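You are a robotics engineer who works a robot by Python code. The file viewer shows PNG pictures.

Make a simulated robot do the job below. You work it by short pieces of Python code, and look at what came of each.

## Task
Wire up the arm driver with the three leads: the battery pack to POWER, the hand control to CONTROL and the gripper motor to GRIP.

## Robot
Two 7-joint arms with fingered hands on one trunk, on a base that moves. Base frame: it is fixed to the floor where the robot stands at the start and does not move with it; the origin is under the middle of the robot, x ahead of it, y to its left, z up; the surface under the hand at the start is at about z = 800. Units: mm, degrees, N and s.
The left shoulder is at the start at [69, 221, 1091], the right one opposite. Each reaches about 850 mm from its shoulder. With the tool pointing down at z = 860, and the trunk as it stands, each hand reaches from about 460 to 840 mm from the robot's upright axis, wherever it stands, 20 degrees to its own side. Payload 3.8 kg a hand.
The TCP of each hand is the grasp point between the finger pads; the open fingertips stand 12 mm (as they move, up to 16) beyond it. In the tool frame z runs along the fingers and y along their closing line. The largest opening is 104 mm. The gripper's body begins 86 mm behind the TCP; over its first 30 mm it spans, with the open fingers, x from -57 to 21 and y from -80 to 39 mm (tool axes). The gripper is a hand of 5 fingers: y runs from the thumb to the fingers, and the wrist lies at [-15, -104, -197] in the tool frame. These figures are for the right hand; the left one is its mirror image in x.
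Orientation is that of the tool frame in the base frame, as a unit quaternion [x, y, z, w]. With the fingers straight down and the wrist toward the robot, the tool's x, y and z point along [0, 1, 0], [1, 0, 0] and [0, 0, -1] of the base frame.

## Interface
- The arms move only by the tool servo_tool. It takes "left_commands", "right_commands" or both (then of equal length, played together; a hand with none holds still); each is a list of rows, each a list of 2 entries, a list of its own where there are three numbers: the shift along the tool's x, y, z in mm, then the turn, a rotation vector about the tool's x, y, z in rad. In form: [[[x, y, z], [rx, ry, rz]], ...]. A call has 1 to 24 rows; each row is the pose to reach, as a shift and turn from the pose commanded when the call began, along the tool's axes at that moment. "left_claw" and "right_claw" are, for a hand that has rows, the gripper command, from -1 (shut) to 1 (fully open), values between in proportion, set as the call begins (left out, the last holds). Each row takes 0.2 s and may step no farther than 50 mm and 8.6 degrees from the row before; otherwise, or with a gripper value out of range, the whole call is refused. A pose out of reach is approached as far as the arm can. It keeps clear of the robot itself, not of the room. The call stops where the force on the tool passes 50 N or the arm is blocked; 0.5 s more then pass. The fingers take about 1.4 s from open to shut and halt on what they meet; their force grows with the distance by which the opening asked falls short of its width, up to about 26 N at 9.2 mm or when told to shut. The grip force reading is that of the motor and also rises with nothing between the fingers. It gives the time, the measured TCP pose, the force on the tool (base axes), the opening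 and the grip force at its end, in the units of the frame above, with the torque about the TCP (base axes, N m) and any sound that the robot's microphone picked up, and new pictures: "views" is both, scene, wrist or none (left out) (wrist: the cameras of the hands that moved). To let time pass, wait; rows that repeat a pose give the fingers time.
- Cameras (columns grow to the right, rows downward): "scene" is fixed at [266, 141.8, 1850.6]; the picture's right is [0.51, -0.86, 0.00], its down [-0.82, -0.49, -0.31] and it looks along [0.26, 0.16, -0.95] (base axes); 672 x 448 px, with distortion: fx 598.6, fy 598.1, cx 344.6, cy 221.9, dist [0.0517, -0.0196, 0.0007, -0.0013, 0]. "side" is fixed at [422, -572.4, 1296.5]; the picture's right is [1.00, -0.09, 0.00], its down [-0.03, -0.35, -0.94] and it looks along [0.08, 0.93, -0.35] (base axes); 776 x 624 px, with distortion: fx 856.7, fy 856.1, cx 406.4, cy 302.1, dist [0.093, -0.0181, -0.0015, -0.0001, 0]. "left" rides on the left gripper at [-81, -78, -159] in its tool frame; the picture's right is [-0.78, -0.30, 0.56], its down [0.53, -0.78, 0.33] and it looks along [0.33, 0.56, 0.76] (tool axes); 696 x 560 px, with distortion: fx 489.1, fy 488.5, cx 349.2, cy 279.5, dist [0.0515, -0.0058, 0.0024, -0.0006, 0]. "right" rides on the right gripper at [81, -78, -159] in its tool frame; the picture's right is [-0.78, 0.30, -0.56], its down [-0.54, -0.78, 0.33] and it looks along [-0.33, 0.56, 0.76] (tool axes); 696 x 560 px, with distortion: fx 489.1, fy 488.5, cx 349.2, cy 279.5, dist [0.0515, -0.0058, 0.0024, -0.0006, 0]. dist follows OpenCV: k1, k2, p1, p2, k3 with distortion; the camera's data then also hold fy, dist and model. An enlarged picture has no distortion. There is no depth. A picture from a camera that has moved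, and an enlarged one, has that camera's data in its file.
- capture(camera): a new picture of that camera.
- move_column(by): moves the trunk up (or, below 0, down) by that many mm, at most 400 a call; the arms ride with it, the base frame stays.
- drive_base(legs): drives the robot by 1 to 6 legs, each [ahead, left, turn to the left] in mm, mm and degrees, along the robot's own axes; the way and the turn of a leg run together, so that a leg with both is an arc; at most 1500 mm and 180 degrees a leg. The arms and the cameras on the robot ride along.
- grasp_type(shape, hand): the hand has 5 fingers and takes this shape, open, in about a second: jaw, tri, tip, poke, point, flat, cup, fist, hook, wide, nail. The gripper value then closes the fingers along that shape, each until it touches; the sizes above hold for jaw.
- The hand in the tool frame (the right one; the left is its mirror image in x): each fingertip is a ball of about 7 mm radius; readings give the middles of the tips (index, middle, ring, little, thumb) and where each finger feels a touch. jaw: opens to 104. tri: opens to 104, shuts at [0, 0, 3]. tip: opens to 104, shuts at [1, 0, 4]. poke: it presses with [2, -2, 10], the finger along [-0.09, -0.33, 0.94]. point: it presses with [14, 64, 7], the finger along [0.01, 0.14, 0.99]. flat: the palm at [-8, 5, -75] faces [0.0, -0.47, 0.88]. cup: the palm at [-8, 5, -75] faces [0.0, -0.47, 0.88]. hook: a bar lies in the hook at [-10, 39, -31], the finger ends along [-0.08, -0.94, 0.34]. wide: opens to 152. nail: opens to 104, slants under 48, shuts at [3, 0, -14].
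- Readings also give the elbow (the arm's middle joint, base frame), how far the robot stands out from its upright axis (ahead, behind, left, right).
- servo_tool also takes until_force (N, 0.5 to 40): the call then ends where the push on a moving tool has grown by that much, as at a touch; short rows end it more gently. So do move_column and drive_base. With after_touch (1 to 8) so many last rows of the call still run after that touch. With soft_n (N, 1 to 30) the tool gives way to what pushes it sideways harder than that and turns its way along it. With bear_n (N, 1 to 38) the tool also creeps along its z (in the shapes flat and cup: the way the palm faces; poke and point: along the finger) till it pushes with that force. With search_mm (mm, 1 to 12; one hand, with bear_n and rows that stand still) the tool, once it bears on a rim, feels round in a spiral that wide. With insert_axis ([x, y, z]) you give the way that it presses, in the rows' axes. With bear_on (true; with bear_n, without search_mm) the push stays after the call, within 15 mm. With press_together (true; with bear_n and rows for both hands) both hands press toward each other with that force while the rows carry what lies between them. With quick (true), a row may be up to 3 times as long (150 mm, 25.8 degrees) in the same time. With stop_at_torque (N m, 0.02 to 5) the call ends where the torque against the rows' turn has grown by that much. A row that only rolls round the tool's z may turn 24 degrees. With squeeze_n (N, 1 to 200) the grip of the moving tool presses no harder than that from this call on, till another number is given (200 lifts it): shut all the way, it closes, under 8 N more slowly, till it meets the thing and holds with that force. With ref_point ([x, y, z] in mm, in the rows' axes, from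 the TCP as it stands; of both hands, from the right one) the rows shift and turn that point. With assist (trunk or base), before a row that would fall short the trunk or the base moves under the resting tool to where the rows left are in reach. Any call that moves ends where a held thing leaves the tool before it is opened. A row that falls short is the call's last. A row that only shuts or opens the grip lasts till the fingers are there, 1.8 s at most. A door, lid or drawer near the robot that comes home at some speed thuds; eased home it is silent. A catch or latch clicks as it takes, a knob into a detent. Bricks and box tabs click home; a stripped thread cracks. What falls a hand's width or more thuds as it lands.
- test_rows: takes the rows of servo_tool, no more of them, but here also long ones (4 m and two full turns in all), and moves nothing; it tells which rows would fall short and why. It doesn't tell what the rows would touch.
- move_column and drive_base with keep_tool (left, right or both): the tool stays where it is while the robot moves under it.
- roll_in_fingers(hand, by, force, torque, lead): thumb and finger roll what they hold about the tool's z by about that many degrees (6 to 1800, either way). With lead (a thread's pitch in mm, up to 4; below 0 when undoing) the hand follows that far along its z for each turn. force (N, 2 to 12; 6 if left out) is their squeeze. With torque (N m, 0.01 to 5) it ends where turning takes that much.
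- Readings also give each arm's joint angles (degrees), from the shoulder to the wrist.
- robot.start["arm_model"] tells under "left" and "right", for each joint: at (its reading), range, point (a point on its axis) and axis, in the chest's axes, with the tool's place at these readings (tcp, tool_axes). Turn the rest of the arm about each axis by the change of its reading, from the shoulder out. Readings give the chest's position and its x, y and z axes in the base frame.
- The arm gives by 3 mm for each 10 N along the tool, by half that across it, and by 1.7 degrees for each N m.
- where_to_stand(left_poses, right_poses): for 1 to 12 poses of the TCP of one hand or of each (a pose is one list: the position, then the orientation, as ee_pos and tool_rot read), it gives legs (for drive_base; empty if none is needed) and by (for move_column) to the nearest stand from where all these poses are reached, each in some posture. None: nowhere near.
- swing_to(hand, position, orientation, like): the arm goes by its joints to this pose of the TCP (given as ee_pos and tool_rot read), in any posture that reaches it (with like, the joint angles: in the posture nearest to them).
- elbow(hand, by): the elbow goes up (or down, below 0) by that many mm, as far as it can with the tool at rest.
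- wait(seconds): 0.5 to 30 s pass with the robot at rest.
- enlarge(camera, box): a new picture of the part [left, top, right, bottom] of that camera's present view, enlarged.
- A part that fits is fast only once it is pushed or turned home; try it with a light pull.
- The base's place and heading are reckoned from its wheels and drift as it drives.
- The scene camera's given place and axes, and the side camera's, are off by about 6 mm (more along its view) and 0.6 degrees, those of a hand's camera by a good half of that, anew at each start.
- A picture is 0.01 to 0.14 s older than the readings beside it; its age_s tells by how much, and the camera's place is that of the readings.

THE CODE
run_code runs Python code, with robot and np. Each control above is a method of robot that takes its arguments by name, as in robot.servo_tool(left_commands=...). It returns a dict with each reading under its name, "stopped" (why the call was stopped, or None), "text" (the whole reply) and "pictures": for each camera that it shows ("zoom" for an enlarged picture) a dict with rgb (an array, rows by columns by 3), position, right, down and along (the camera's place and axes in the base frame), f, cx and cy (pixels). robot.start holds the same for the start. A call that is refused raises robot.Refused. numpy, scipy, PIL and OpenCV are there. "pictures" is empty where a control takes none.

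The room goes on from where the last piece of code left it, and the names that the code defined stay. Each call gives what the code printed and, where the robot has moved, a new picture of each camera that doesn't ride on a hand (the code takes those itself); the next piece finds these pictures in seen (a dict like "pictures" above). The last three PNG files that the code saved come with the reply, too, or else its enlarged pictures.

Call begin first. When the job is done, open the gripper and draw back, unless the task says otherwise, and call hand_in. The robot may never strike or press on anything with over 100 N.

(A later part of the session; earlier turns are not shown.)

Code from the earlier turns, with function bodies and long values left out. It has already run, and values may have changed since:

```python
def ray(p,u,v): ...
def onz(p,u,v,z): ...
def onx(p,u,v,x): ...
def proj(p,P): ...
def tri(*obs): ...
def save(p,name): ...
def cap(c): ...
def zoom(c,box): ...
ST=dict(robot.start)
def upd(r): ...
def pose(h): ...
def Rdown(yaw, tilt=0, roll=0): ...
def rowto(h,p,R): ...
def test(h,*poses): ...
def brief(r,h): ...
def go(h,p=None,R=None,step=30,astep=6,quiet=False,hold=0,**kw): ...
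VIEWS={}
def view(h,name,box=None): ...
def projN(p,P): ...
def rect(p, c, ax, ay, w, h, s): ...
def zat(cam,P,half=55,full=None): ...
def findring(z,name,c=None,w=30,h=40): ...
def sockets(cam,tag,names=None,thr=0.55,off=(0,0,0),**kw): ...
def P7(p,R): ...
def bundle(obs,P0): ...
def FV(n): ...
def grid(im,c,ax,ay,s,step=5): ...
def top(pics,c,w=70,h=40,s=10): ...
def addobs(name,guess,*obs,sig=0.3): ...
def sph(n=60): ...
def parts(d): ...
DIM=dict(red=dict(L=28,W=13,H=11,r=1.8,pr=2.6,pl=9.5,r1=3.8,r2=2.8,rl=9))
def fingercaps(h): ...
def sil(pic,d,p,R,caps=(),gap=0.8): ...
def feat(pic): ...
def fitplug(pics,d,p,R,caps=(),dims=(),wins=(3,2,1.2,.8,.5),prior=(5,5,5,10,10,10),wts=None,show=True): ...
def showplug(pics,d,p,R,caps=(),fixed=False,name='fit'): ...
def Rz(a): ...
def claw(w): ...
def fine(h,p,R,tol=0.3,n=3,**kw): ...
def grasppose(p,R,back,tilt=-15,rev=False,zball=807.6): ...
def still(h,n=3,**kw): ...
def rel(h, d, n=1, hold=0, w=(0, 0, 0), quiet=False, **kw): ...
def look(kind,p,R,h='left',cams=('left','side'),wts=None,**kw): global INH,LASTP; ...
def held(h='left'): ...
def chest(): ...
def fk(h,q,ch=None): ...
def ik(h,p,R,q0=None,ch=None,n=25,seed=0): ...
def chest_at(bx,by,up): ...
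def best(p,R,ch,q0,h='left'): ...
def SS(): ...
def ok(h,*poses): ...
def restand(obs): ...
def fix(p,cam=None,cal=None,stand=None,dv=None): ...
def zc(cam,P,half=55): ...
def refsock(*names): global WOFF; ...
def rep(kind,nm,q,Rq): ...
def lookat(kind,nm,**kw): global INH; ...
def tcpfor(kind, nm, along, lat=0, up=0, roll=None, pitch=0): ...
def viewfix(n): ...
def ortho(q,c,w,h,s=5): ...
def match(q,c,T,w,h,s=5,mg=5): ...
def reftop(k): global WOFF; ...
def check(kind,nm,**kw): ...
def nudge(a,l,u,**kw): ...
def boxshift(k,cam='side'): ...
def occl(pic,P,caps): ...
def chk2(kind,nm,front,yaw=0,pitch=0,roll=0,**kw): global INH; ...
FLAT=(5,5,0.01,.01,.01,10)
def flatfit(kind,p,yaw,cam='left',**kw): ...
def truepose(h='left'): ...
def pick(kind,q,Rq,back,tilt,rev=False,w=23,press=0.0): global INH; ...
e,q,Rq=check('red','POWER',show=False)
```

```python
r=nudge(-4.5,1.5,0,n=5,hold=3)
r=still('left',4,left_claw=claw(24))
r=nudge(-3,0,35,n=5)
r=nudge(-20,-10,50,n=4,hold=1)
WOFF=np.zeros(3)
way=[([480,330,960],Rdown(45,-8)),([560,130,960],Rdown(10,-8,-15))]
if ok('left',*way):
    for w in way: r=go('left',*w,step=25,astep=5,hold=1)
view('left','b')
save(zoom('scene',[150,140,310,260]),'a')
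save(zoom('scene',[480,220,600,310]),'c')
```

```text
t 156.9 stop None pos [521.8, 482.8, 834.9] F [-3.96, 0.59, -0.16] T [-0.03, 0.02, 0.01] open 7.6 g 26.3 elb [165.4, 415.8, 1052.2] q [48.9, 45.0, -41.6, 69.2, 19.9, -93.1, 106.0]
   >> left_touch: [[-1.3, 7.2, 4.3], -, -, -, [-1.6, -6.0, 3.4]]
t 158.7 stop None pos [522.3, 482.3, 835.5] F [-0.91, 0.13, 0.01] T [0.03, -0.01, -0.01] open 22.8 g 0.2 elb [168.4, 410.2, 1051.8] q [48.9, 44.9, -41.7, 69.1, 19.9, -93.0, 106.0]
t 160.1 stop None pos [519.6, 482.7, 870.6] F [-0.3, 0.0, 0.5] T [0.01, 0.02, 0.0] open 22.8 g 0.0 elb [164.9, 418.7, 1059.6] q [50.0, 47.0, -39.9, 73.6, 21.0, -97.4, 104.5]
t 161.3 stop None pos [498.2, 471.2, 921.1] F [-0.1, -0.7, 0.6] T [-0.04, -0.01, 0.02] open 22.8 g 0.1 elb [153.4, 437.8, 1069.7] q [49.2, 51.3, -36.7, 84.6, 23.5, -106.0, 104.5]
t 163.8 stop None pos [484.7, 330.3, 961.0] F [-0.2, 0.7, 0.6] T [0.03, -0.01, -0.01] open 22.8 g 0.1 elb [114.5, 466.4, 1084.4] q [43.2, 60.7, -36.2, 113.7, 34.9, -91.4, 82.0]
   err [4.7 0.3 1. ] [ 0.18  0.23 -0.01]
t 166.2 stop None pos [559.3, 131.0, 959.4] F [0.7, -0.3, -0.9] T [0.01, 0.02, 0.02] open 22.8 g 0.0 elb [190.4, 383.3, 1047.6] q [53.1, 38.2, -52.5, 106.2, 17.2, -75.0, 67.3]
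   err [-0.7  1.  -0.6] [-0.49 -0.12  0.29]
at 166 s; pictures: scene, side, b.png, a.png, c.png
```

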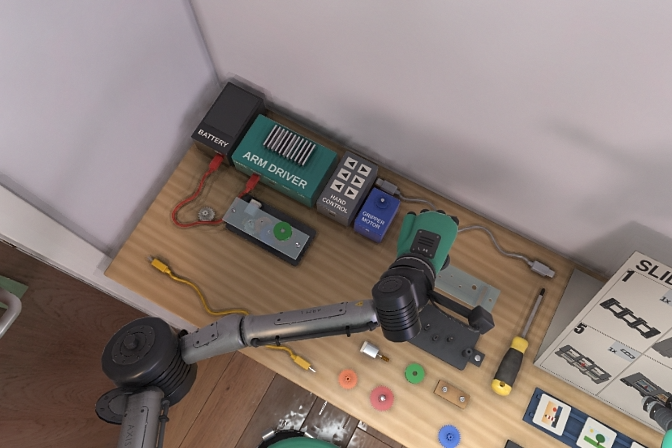

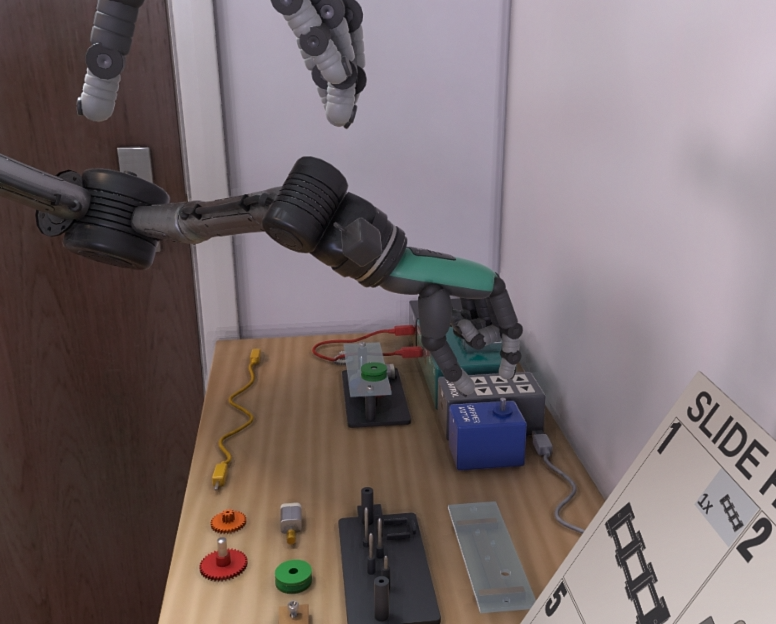

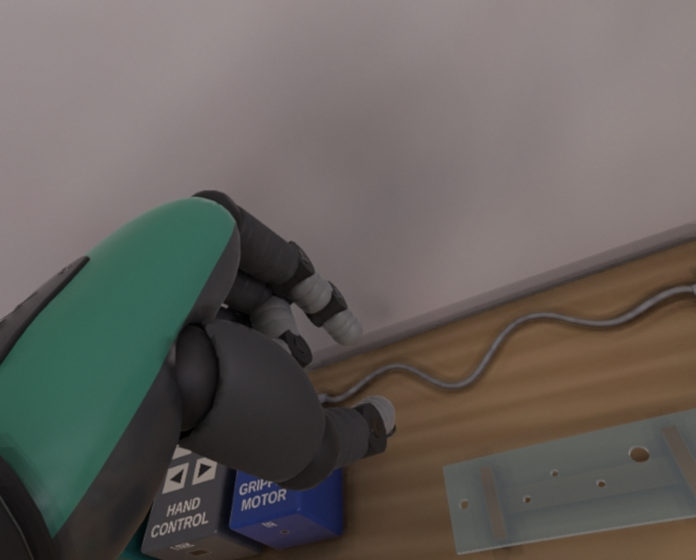

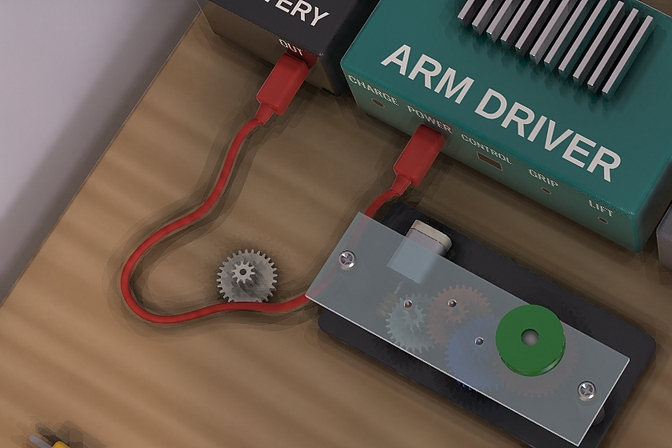

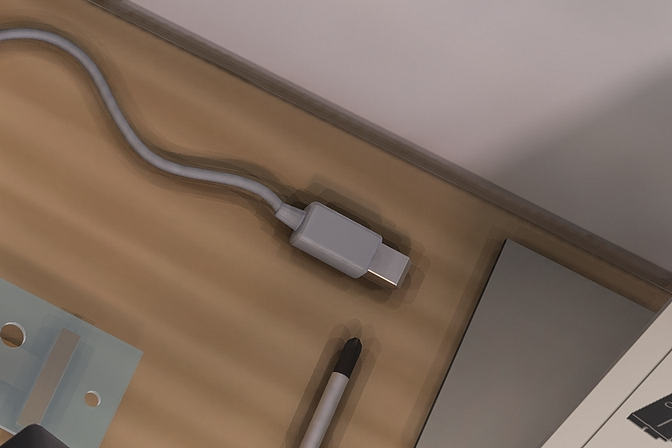

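```python
zs=dict(zoom('scene',[480,220,600,310]),cam='scene');q_=fix(zs)
for uv in [(330,108),(600,252),(340,122),(338,232,812),(356,340,805),(505,240),(415,447)]: print(uv,onz(q_,uv[0],uv[1],uv[2] if len(uv)>2 else 800.3))
r=go('left',[585,30,900],Rdown(0,-8,0),step=15,astep=4,hold=2,until_force=5)
view('left','b')
g1=zc('left',[640,-25,806],80);save(g1,'a')
save(top([g1,zs],[640,-25,812],w=100,h=110,s=5),'c')
```

```text
(330, 108) [704.48 -14.66 800.3 ]
(600, 252) [ 706.17 -121.39  800.3 ]
(340, 122) [701.57 -20.08 800.3 ]
(338, 232, 812) [659.43 -35.22 812.  ]
(356, 340, 805) [629.74 -58.88 805.  ]
(505, 240) [692.45 -90.16 800.3 ]
(415, 447) [607.43 -94.12 800.3 ]
t 171.6 stop None pos [585.5, 29.3, 902.0] F [-0.31, -0.12, -0.52] T [0.01, 0.02, -0.01] open 22.8 g 0.0 elb [242.3, 293.4, 1046.2] q [60.8, 19.0, -57.0, 79.4, 31.1, -70.7, 51.2]
   err [ 0.5 -0.7  2. ] [ 0.13 -0.1  -0.24]
at 172 s; pictures: scene, side, b.png, a.png, c.png
```

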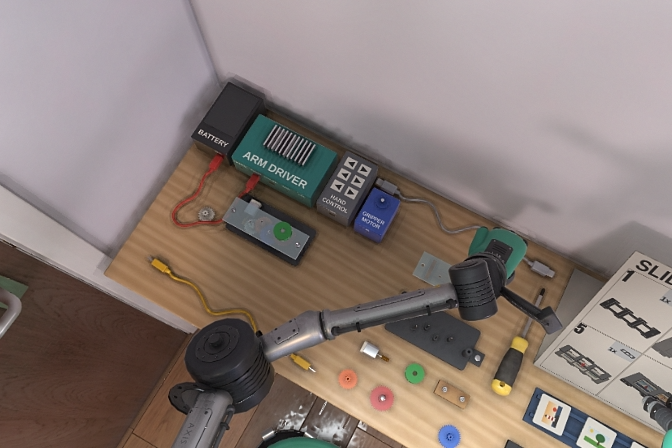

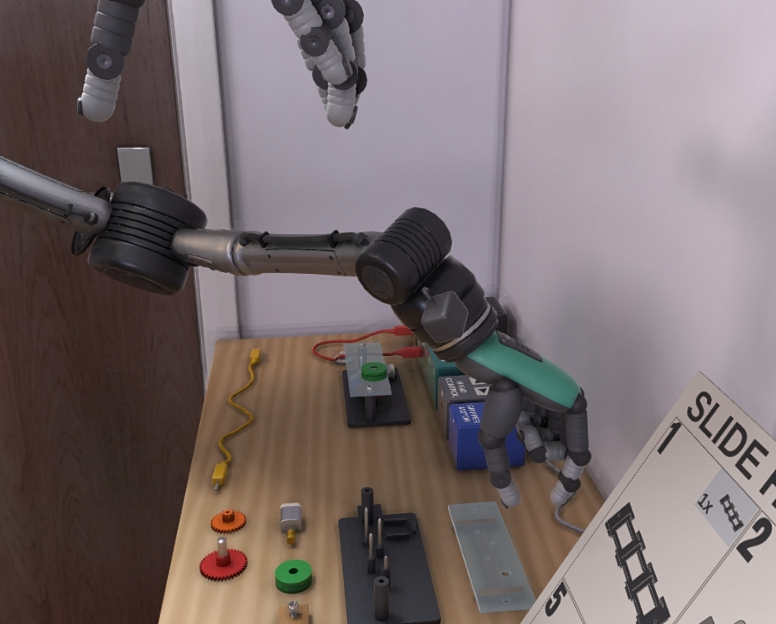

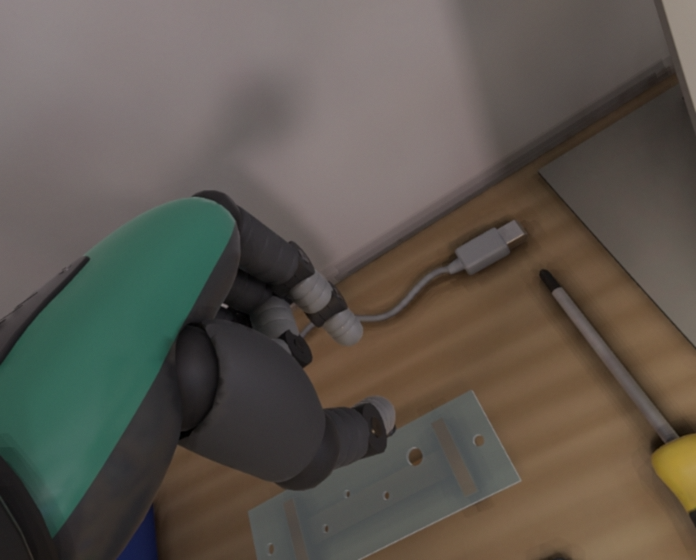

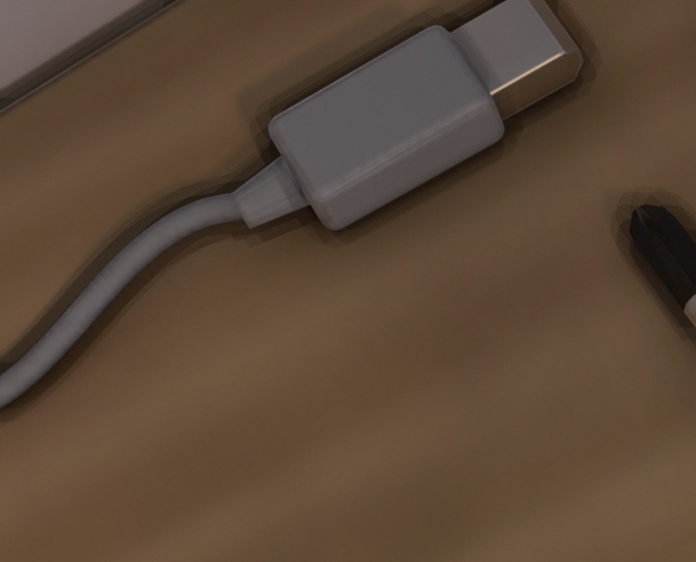

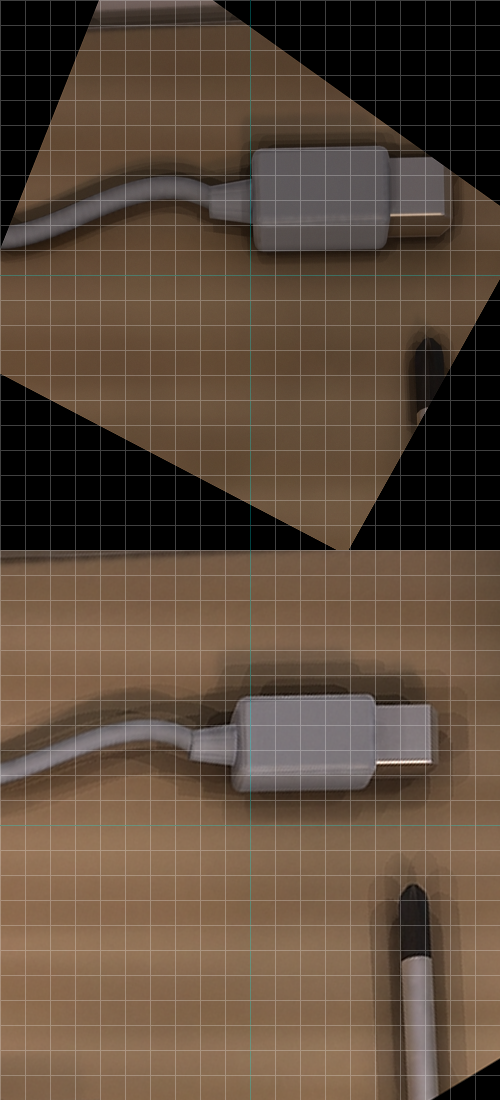

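```python
s_,d_=SS();b_=fix(VIEWS['b'])
print('sign top',tri((s_,634,251),(d_,699,372)))
print('sign bottom',onz(s_,535,365,803))
print('stand corner',onz(b_,539,172,802))
for uv in [(330,283),(420,234),(520,173),(620,116),(520,165),(520,160)]: print(uv,onz(b_,*uv,800.3))
DIM['grey']=dict(L=27.6,W=16,H=11.6,r=2.0,pl=12,pw=12,ph=8,r1=3.8,r2=2.8,rl=8.6)
g1=zc('left',[657,-40,806],70)
q,Rq,d=fitplug([g1],DIM['grey'],[657,-53,806.1],Rz(-89),prior=FLAT,dims=('L','W','H','pl','pw','ph'))
save(zc('left',[690,-20,806],70),'a')
z=dict(zoom('side',[480,360,620,520]),cam='side');save(z,'c')
```

```text
sign top (array([ 650.82,  -90.68, 1062.5 ]), [1.15, 1.15])
sign bottom [ 503.01 -102.39  803.  ]
stand corner [691.43 -92.65 802.  ]
(330, 283) [698.47  60.42 800.3 ]
(420, 234) [696.59 -10.91 800.3 ]
(520, 173) [699.19 -83.88 800.3 ]
(620, 116) [ 699.   -147.35  800.3 ]
(520, 165) [704.66 -86.73 800.3 ]
(520, 160) [708.12 -88.53 800.3 ]
plug front [658.89 -53.03 806.1 ] ypr [-88.65   0.     0.  ] tip [659.18 -65.65 806.1 ] med 0.032 {'L': np.float64(27.85), 'W': np.float64(15.85), 'H': np.float64(12.34), 'pl': np.float64(12.62), 'pw': np.float64(12.24), 'ph': np.float64(7.21)}
at 172 s; pictures: fit.png, a.png, c.png
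```

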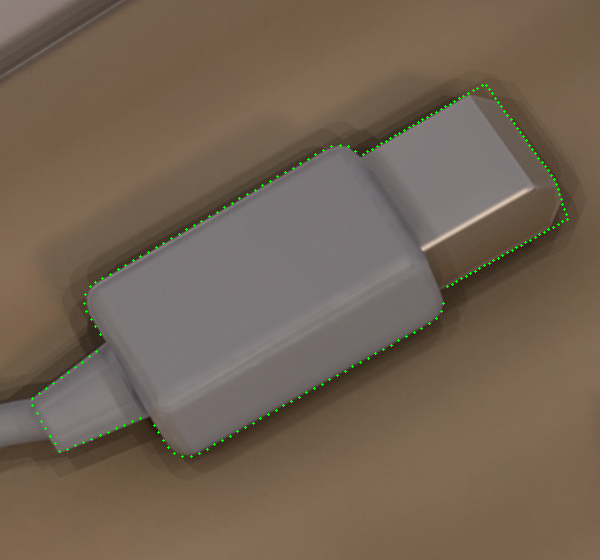

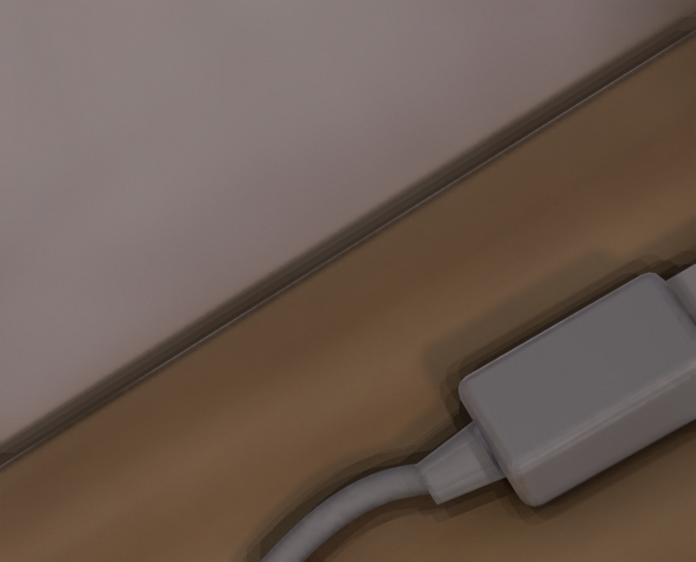

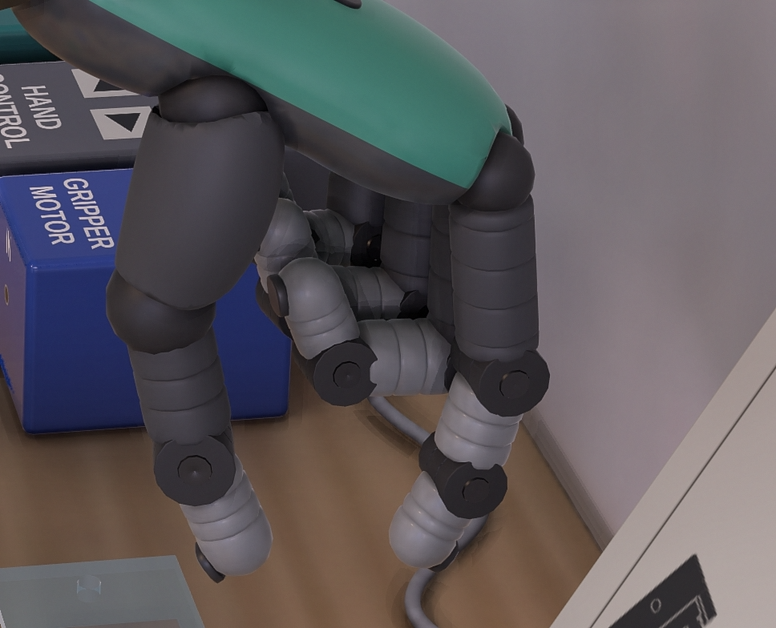

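```python
DIM['grey'].update(L=27.7,W=15.9,H=12.0,pl=12.4,pw=12,ph=7.5)
for uv in [(472,391),(521,480),(249,511),(545,270)]: print(uv,onz(b_,*uv,802.5))
Rd=Rdown(1,-24,-3)
c=np.array([658.4,-36,812.5+7.5]);p=c-Rd.apply([0,-0.5,3.6]);print(p)
way=[(p+[-25,20,45],Rd),(p+[0,0,14],Rd),(p+[0,0,-3],Rd)]
if ok('left',*way):
    r=go('left',*way[0],step=12,astep=4,left_claw=claw(3),until_force=5)
    r=go('left',*way[1],step=4,hold=2,until_force=4)
    q,Rq,_=flatfit('grey',q,-88.6,show=False)
    cp=cap('left');pt=np.array(cp['position'])-pose('left')[1].apply([-81.2,-77.8,-158.6]);print(pt,ST['left_fingertips'])
    save(cp,'a');save(zoom('scene',[470,200,650,340]),'b')
```

```text
(472, 391) [586.84   3.07 802.5 ]
(521, 480) [538.55   0.53 802.5 ]
(249, 511) [580.35 155.48 802.5 ]
(545, 270) [630.65 -63.34 802.5 ]
[658.69 -34.52 823.31]
t 175.0 stop None pos [633.9, -13.2, 867.2] F [-0.1, 0.3, -0.2] T [0.04, 0.0, -0.01] open 3.3 g 0.2 elb [240.8, 257.2, 1038.5] q [58.2, 11.3, -52.5, 62.0, 33.8, -49.8, 50.1]
   err [ 0.21  1.32 -1.11] [0.21 0.16 0.07]
t 177.9 stop None pos [658.9, -33.4, 837.3] F [0.1, -0.17, -0.16] T [-0.02, 0.0, 0.03] open 3.3 g 0.1 elb [252.0, 207.9, 1049.3] q [61.9, 1.8, -52.6, 42.7, 35.8, -40.7, 44.2]
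   err [ 0.21  1.12 -0.01] [-0.1  -0.03 -0.06]
plug front [657.75 -52.33 806.3 ] ypr [-88.79   0.     0.  ] tip [658.02 -64.73 806.3 ] med 0.036 {}
[657.29 -33.19 836.43] [[-0.5, 8.9, 4.5], [7.5, -3.8, -48.1], [25.8, -8.4, -54.8], [35.4, -8.6, -61.2], [0.2, -9.6, 2.9]]
at 178 s; pictures: scene, side, a.png, b.png
```

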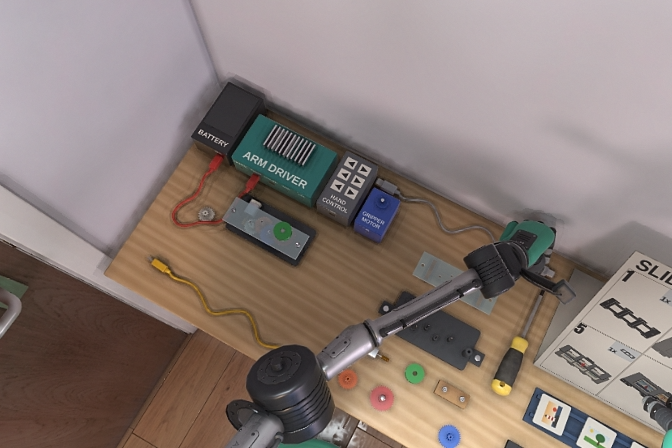

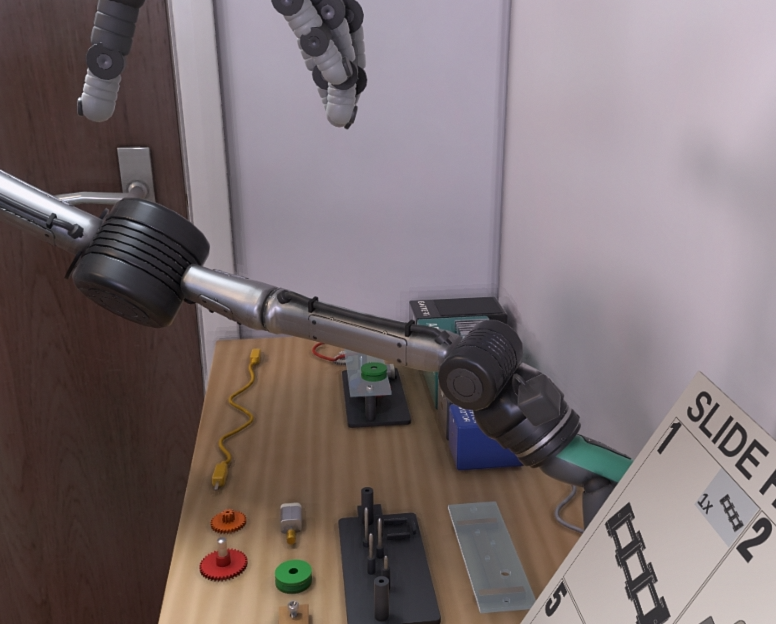

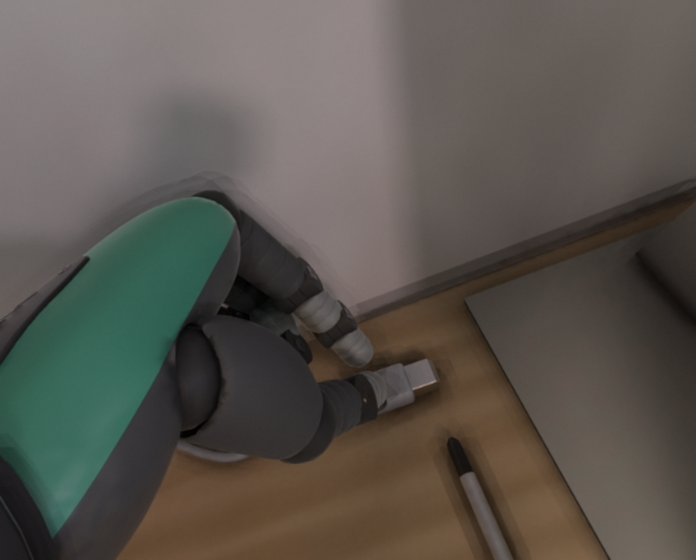

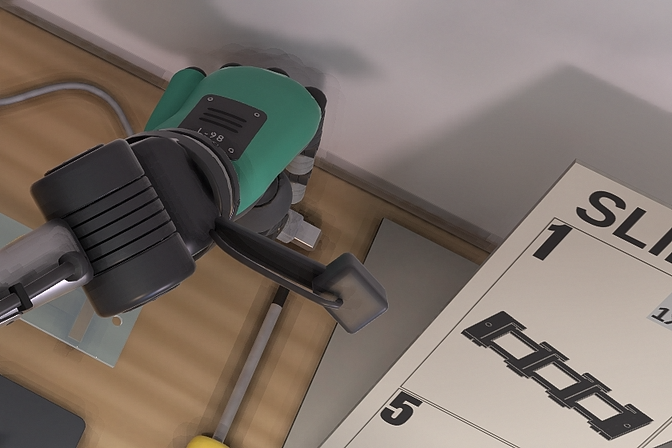

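```python
r=rel('left',[0.3,-2,-9],n=5,until_force=2.5)
r=rel('left',[0,0,-10],n=14,until_force=2.5)
r=rel('left',[0,0,-0.8],n=1,hold=3)
r=rel('left',[-6,14,0],n=6,hold=1,until_force=7)
save(cap('left'),'a')
if not r['stopped']:
    r=rel('left',[-18,21,0],n=10,hold=1,until_force=7)
r=rel('left',[0,0,25],n=4,hold=2)
save(cap('left'),'b')
```

```text
t 179.4 stop None pos [656.8, -36.7, 827.6] F [0.6, 0.1, -0.4] T [-0.01, 0.01, -0.01] open 3.3 g 0.0 elb [252.3, 199.3, 1050.0] q [61.8, 0.6, -52.7, 40.4, 35.7, -39.2, 43.7]
t 182.6 stop stopped in row 13 (left hand): the force on the tool changed by as much as was asked; the commanded pose now lies on the row's line, as far along as the tool got pos [657.5, -38.2, 822.3] F [0.2, -0.3, 3.2] T [0.02, 0.04, 0.01] open 2.5 g 0.0 elb [250.6, 194.2, 1050.4] q [62.0, -0.5, -52.5, 37.7, 36.2, -37.7, 42.5]
   >> left_touch: [-, -, -, -, [1.7, -7.8, 9.0]]
   >> stopped in row 13 (left hand): the force on the tool changed by as much as was asked; the commanded pose now lies on the row's line, as far along as the tool got
t 183.6 stop None pos [657.7, -38.3, 822.1] F [-1.09, -0.16, 1.7] T [-0.02, 0.02, 0.0] open 4.6 g 0.1 elb [250.6, 194.2, 1050.4] q [62.0, -0.5, -52.5, 37.7, 36.2, -37.7, 42.4]
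   >> left_touch: [[2.1, 8.6, 10.3], -, -, -, [2.8, -7.9, 9.8]]
t 185.5 stop None pos [652.3, -23.5, 820.9] F [0.3, -0.5, 3.3] T [-0.02, 0.01, 0.01] open 4.6 g 6.9 elb [247.8, 216.0, 1039.1] q [59.7, 3.3, -52.3, 44.1, 35.5, -39.5, 43.7]
   >> left_touch: [[3.3, 5.7, 10.1], -, -, -, [1.7, -8.4, 8.6]]
t 188.2 stop None pos [634.5, -2.5, 820.0] F [1.6, -0.5, 2.6] T [-0.04, 0.03, -0.03] open 2.9 g 5.5 elb [232.6, 249.8, 1022.7] q [55.1, 10.1, -51.7, 56.1, 33.7, -43.0, 46.6]
   >> left_touch: [[2.0, 6.5, 10.9], -, -, -, [3.0, -6.8, 9.0]]
t 189.8 stop stopped in row 6 (left hand): the held thing left the tool; the commanded pose is now the measured one pos [634.7, -1.3, 844.5] F [-0.34, 0.13, -0.11] T [-0.02, -0.01, 0.03] open 1.2 g 0.1 elb [234.9, 255.9, 1026.5] q [55.9, 11.3, -50.9, 59.9, 33.8, -46.6, 47.4]
   >> stopped in row 6 (left hand): the held thing left the tool; the commanded pose is now the measured one
at 190 s; pictures: scene, side, a.png, b.png
```

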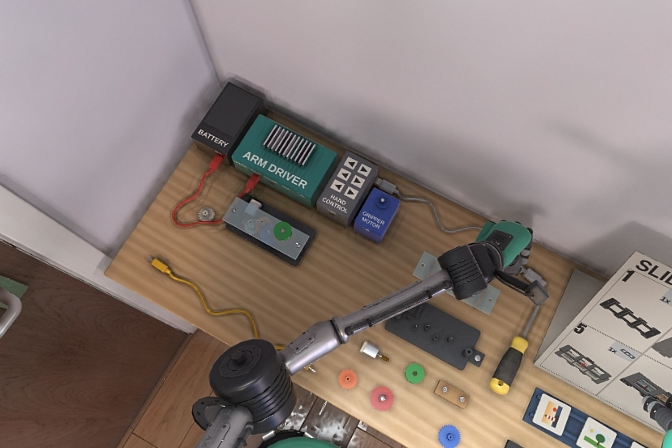

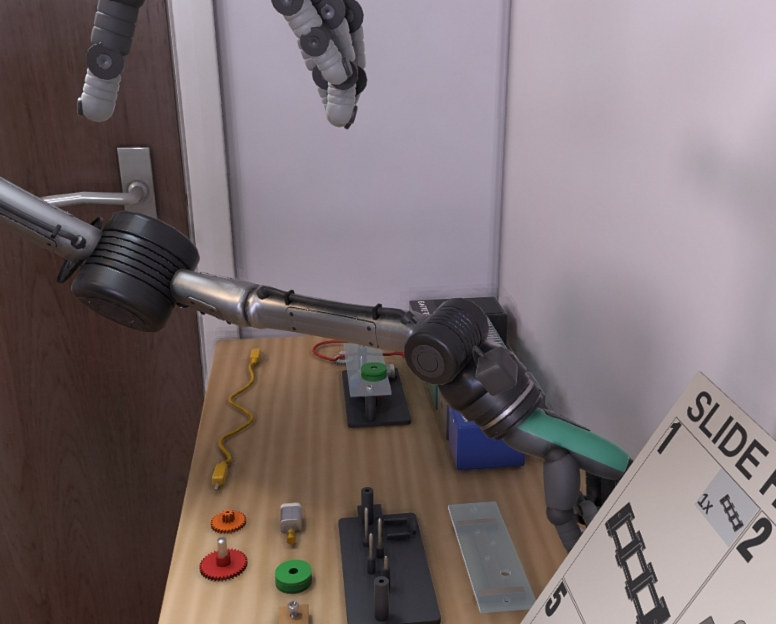

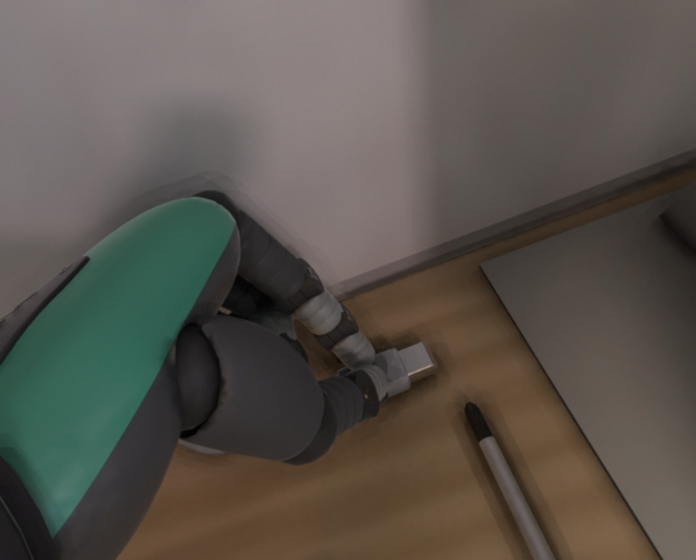

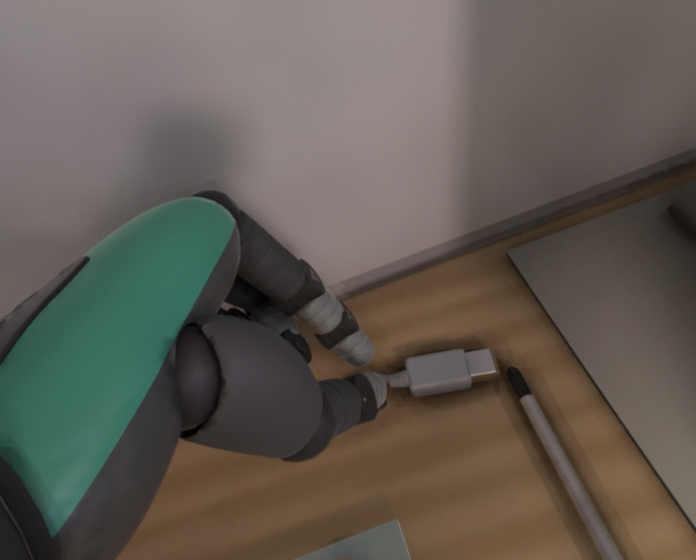

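```python
b_=fix(dict(cap('left'),cam='left'))
print('driver tip',onz(b_,510,368,802.5));f=onz(b_,468,366,810);print(f)
q,Rq,_=flatfit('grey',f,-102,wins=(4,3,2,1.2,.8,.5))
pg,Rg=grasppose(q,Rq,17.5,-10,zball=808);print(pg,'camera',pg+Rg.apply([-81,-78,-159]))
camc=pg+Rg.apply([-81,-78,-159])
A0=np.array([503,-102,803]);A1=np.array([651,-91,1062]);u=(A1-A0)/np.linalg.norm(A1-A0);n=np.cross(u,[0,1,0]);n/=np.linalg.norm(n)
print('camera to sign plane',(camc-A0)@n,ok('left',(pg+[0,0,16],Rg),(pg,Rg)))
```

```text
driver tip [631.24 -65.64 802.5 ]
[635.18 -47.41 810.  ]
plug front [636.01 -47.72 806.3 ] ypr [-98.88   0.     0.  ] tip [634.1  -59.97 806.3 ] med 0.03 {}
[639.41 -29.21 811.42] camera [554.29 -68.7  982.07]
camera to sign plane 44.309624746738216 True
at 190 s; pictures: scene, side, fit.png
```

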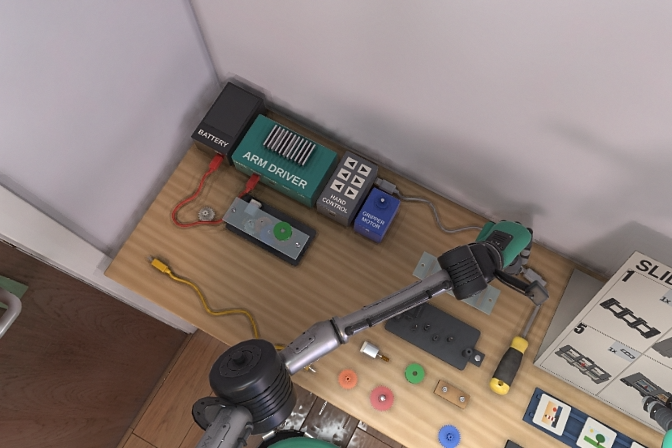

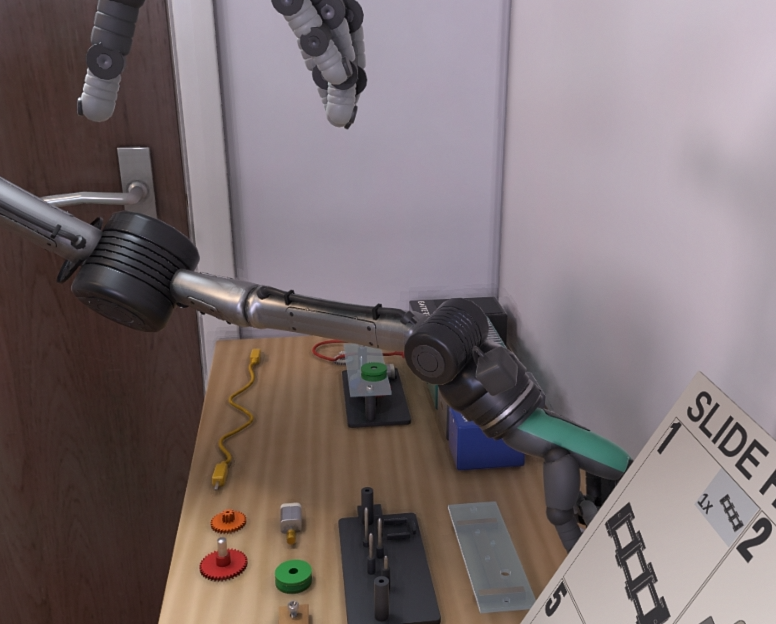

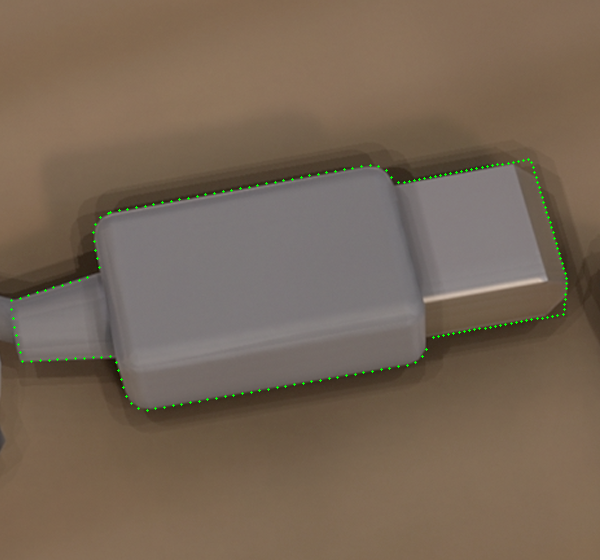

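```python
r=rel('left',[-30,40,70],n=5)
Rg=Rdown(2,0)
way=[([500,300,930],Rg),([461.3,418,880],Rg)]
if ok('left',*way):
    for w in way: r=go('left',*w,step=25,astep=5,hold=1,left_claw=claw(62))
cp=dict(cap('left'),cam='left');pt=np.array(cp['position'])-pose('left')[1].apply([-81.2,-77.8,-158.6]);print(pt,ST['left_fingertips'])
save(cp,'a');save(grid(rect(fix(cp),[461.3,418,843],[0,-1,0],[-1,0,0],200,100,4),0,0,0,4,10),'b')
```

```text
t 191.3 stop None pos [603.7, 39.2, 915.4] F [0.5, 0.0, -0.5] T [0.02, -0.01, 0.0] open 1.2 g 0.1 elb [222.1, 317.0, 1024.8] q [53.8, 22.4, -46.7, 81.0, 36.3, -59.0, 50.2]
t 194.1 stop None pos [501.9, 298.9, 929.9] F [-0.5, 0.2, 1.0] T [0.0, -0.05, 0.01] open 63.0 g 0.1 elb [111.2, 469.8, 1092.2] q [43.5, 62.0, -39.8, 107.8, 47.5, -68.4, 38.5]
   err [ 1.9 -1.1 -0.1] [ 0.08 -0.08 -0.22]
t 195.9 stop None pos [461.2, 419.5, 880.9] F [0.3, 0.0, -0.6] T [-0.01, 0.04, -0.02] open 63.0 g 0.2 elb [40.2, 507.3, 1152.6] q [28.2, 81.3, -37.1, 103.6, 60.6, -45.0, 30.3]
   err [-0.1  1.5  0.9] [ 0.08 -0.08  0.27]
[461.14 418.94 878.63] [[0.4, 38.3, 3.1], [9.2, -3.2, -46.7], [24.7, -7.0, -56.4], [36.2, -8.8, -61.8], [0.4, -39.5, 2.9]]
at 196 s; pictures: scene, side, a.png, b.png
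```

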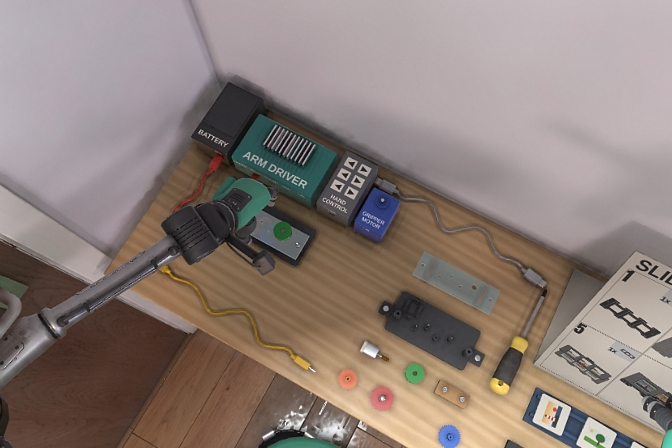

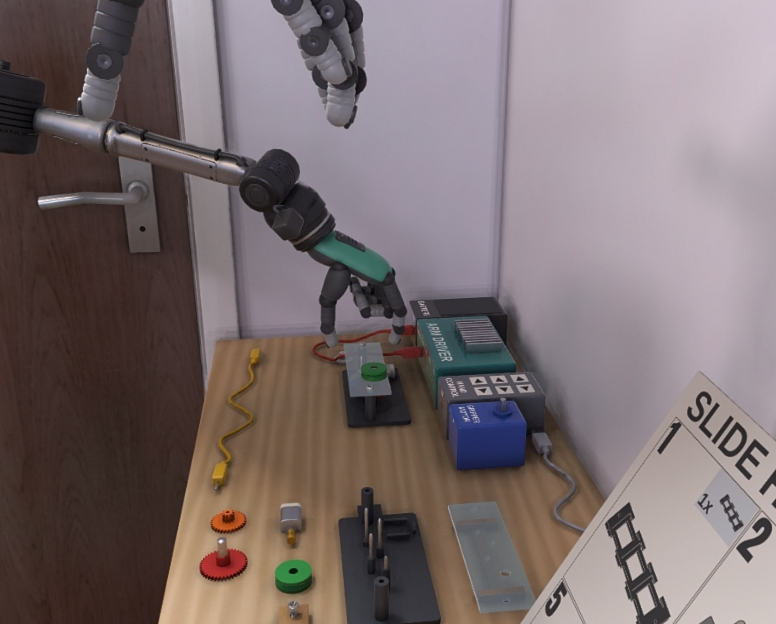

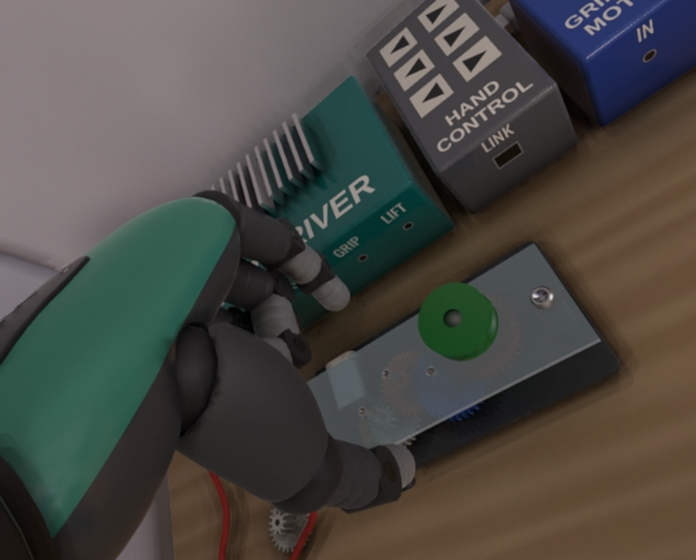

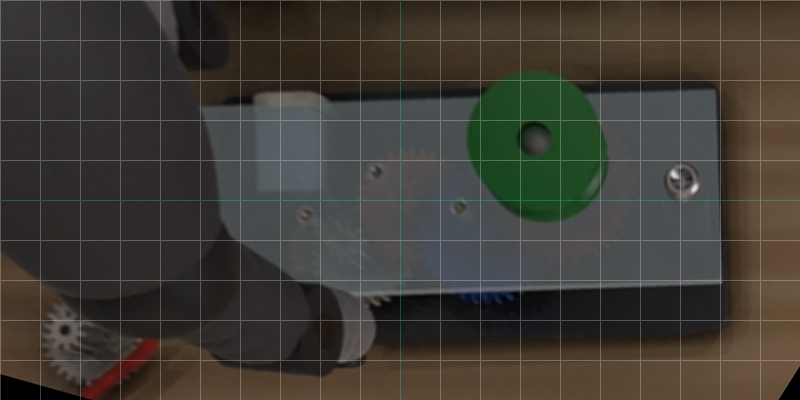

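```python
r=rel('left',[1.2,-1,-35],n=10,hold=1,until_force=3)
if not r['stopped']:
    r=still('left',6,left_claw=-1,squeeze_n=12)
    save(zc('side',[461,418,842],60),'a')
    r=rel('left',[-8,-2,0],n=8,hold=2,until_force=5)
    save(zc('side',[461,418,842],60),'b')
```

```text
t 198.4 stop None pos [462.9, 419.0, 845.3] F [0.3, 0.0, 0.3] T [-0.01, -0.02, -0.01] open 63.0 g 0.0 elb [46.2, 500.8, 1131.2] q [26.5, 77.7, -38.7, 100.6, 56.4, -42.3, 31.0]
t 201.0 stop None pos [463.1, 418.9, 845.5] F [0.25, -0.11, -0.02] T [0.01, -0.02, 0.01] open 42.3 g 11.7 elb [48.5, 503.0, 1128.5] q [26.5, 77.7, -38.7, 100.6, 56.4, -42.3, 31.0]
   >> left_touch: [[0.5, 23.6, 4.0], -, -, -, [-0.8, -25.1, 3.5]]
t 203.2 stop None pos [454.5, 416.4, 844.1] F [1.19, -0.45, 0.71] T [0.01, 0.02, -0.02] open 42.3 g 12.3 elb [44.7, 504.0, 1138.2] q [25.1, 79.6, -38.8, 102.5, 55.9, -41.1, 33.0]
   >> left_touch: [[-0.4, 23.1, 3.9], -, -, -, [0.1, -25.4, 2.8]]
at 203 s; pictures: scene, side, a.png, b.png
```

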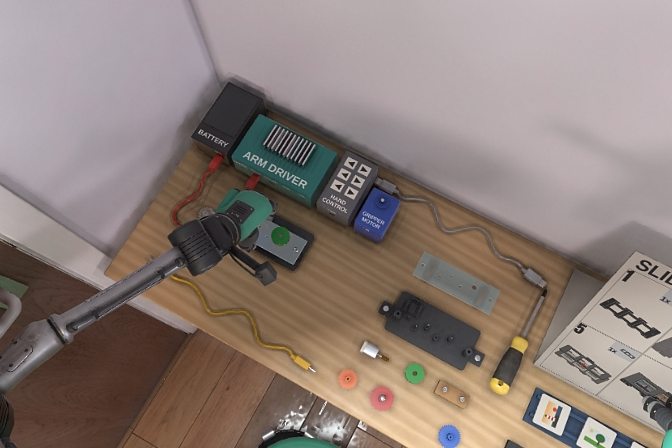

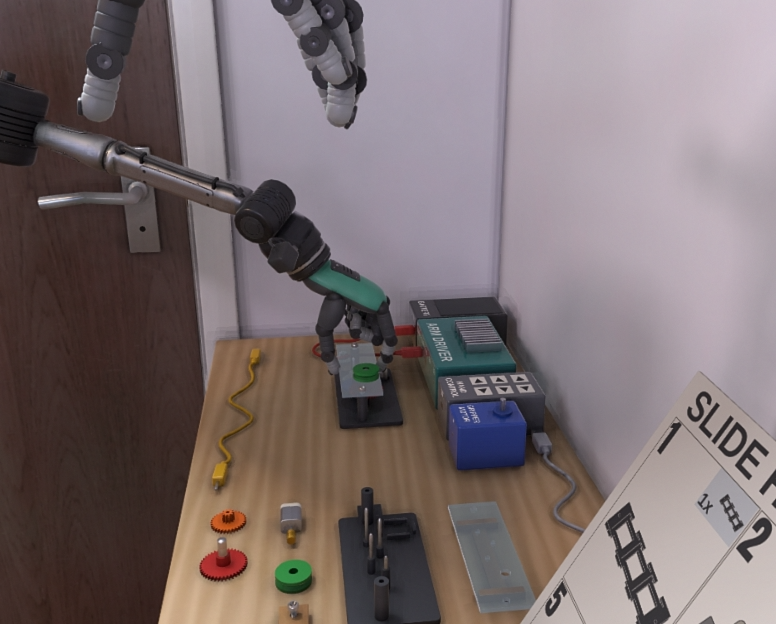

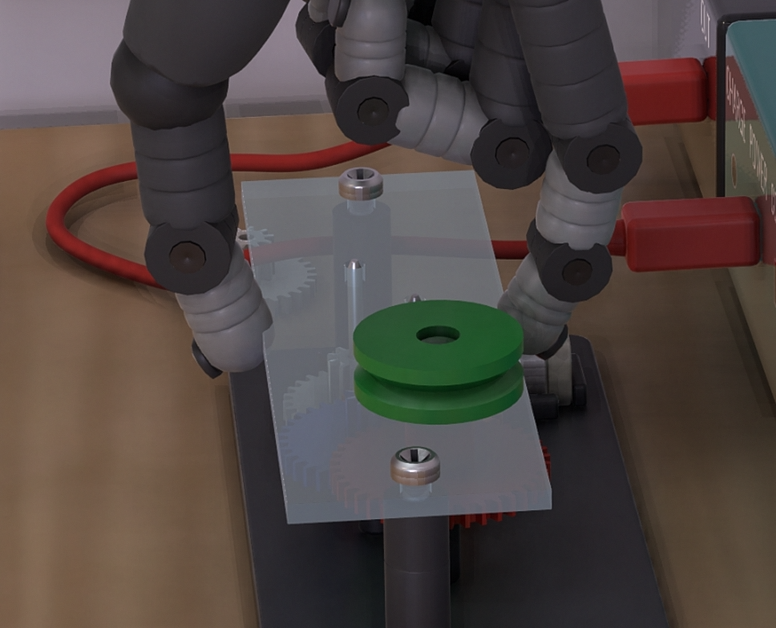

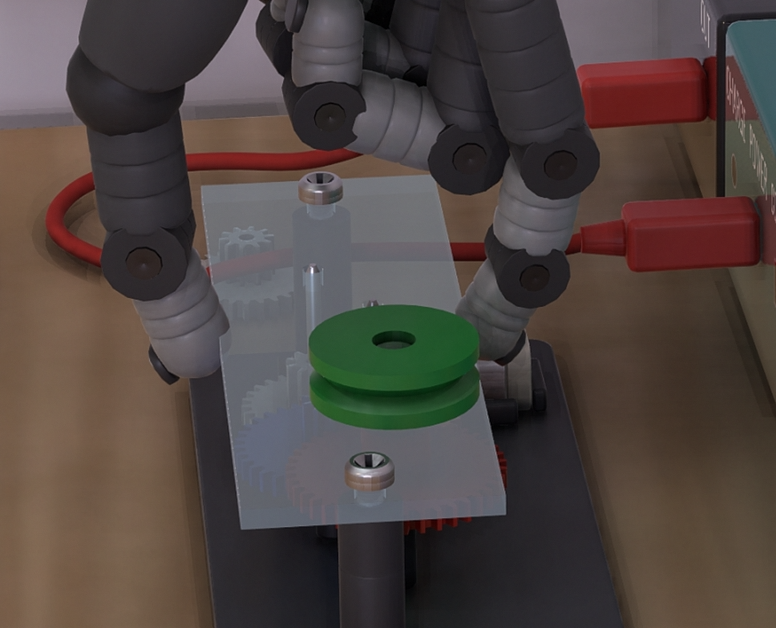

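```python
r=rel('left',[-26,-4,0],n=16,hold=2,until_force=5)
r=still('left',4,left_claw=claw(62))
r=rel('left',[0,0,50],n=6)
r=go('left',[520,250,930],Rdown(-5,-10),step=25,astep=5,left_claw=claw(27))
zs=dict(zoom('scene',[150,140,340,290]),cam='scene');save(zs,'a')
```

```text
t 207.0 stop None pos [428.7, 412.8, 844.8] F [0.73, 0.24, 0.09] T [0.02, -0.05, 0.01] open 42.1 g 12.0 elb [32.0, 512.0, 1168.3] q [21.3, 85.9, -39.6, 108.3, 53.7, -37.3, 40.0]
   >> left_touch: [[0.1, 21.7, 4.1], -, -, -, [1.0, -24.6, 2.5]]
t 208.9 stop None pos [428.6, 412.9, 844.7] F [0.12, -0.14, -0.04] T [0.0, -0.01, 0.02] open 62.6 g 0.0 elb [32.0, 512.0, 1168.3] q [21.3, 85.9, -39.6, 108.3, 53.7, -37.3, 40.0]
t 210.5 stop None pos [427.0, 411.6, 895.0] F [-0.1, -0.5, 0.9] T [0.01, -0.01, 0.01] open 62.6 g 0.1 elb [22.9, 513.7, 1194.1] q [23.6, 91.6, -36.9, 112.2, 61.3, -40.2, 37.9]
t 212.7 stop None pos [521.1, 249.9, 929.6] F [0.5, 0.0, 0.9] T [0.0, 0.0, 0.01] open 27.0 g 0.1 elb [129.9, 453.0, 1074.7] q [45.0, 55.8, -38.5, 101.0, 57.6, -63.7, 30.0]
   err [ 1.1 -0.1 -0.4] [-0.22  0.36 -0.32]
at 213 s; pictures: scene, side, a.png
```

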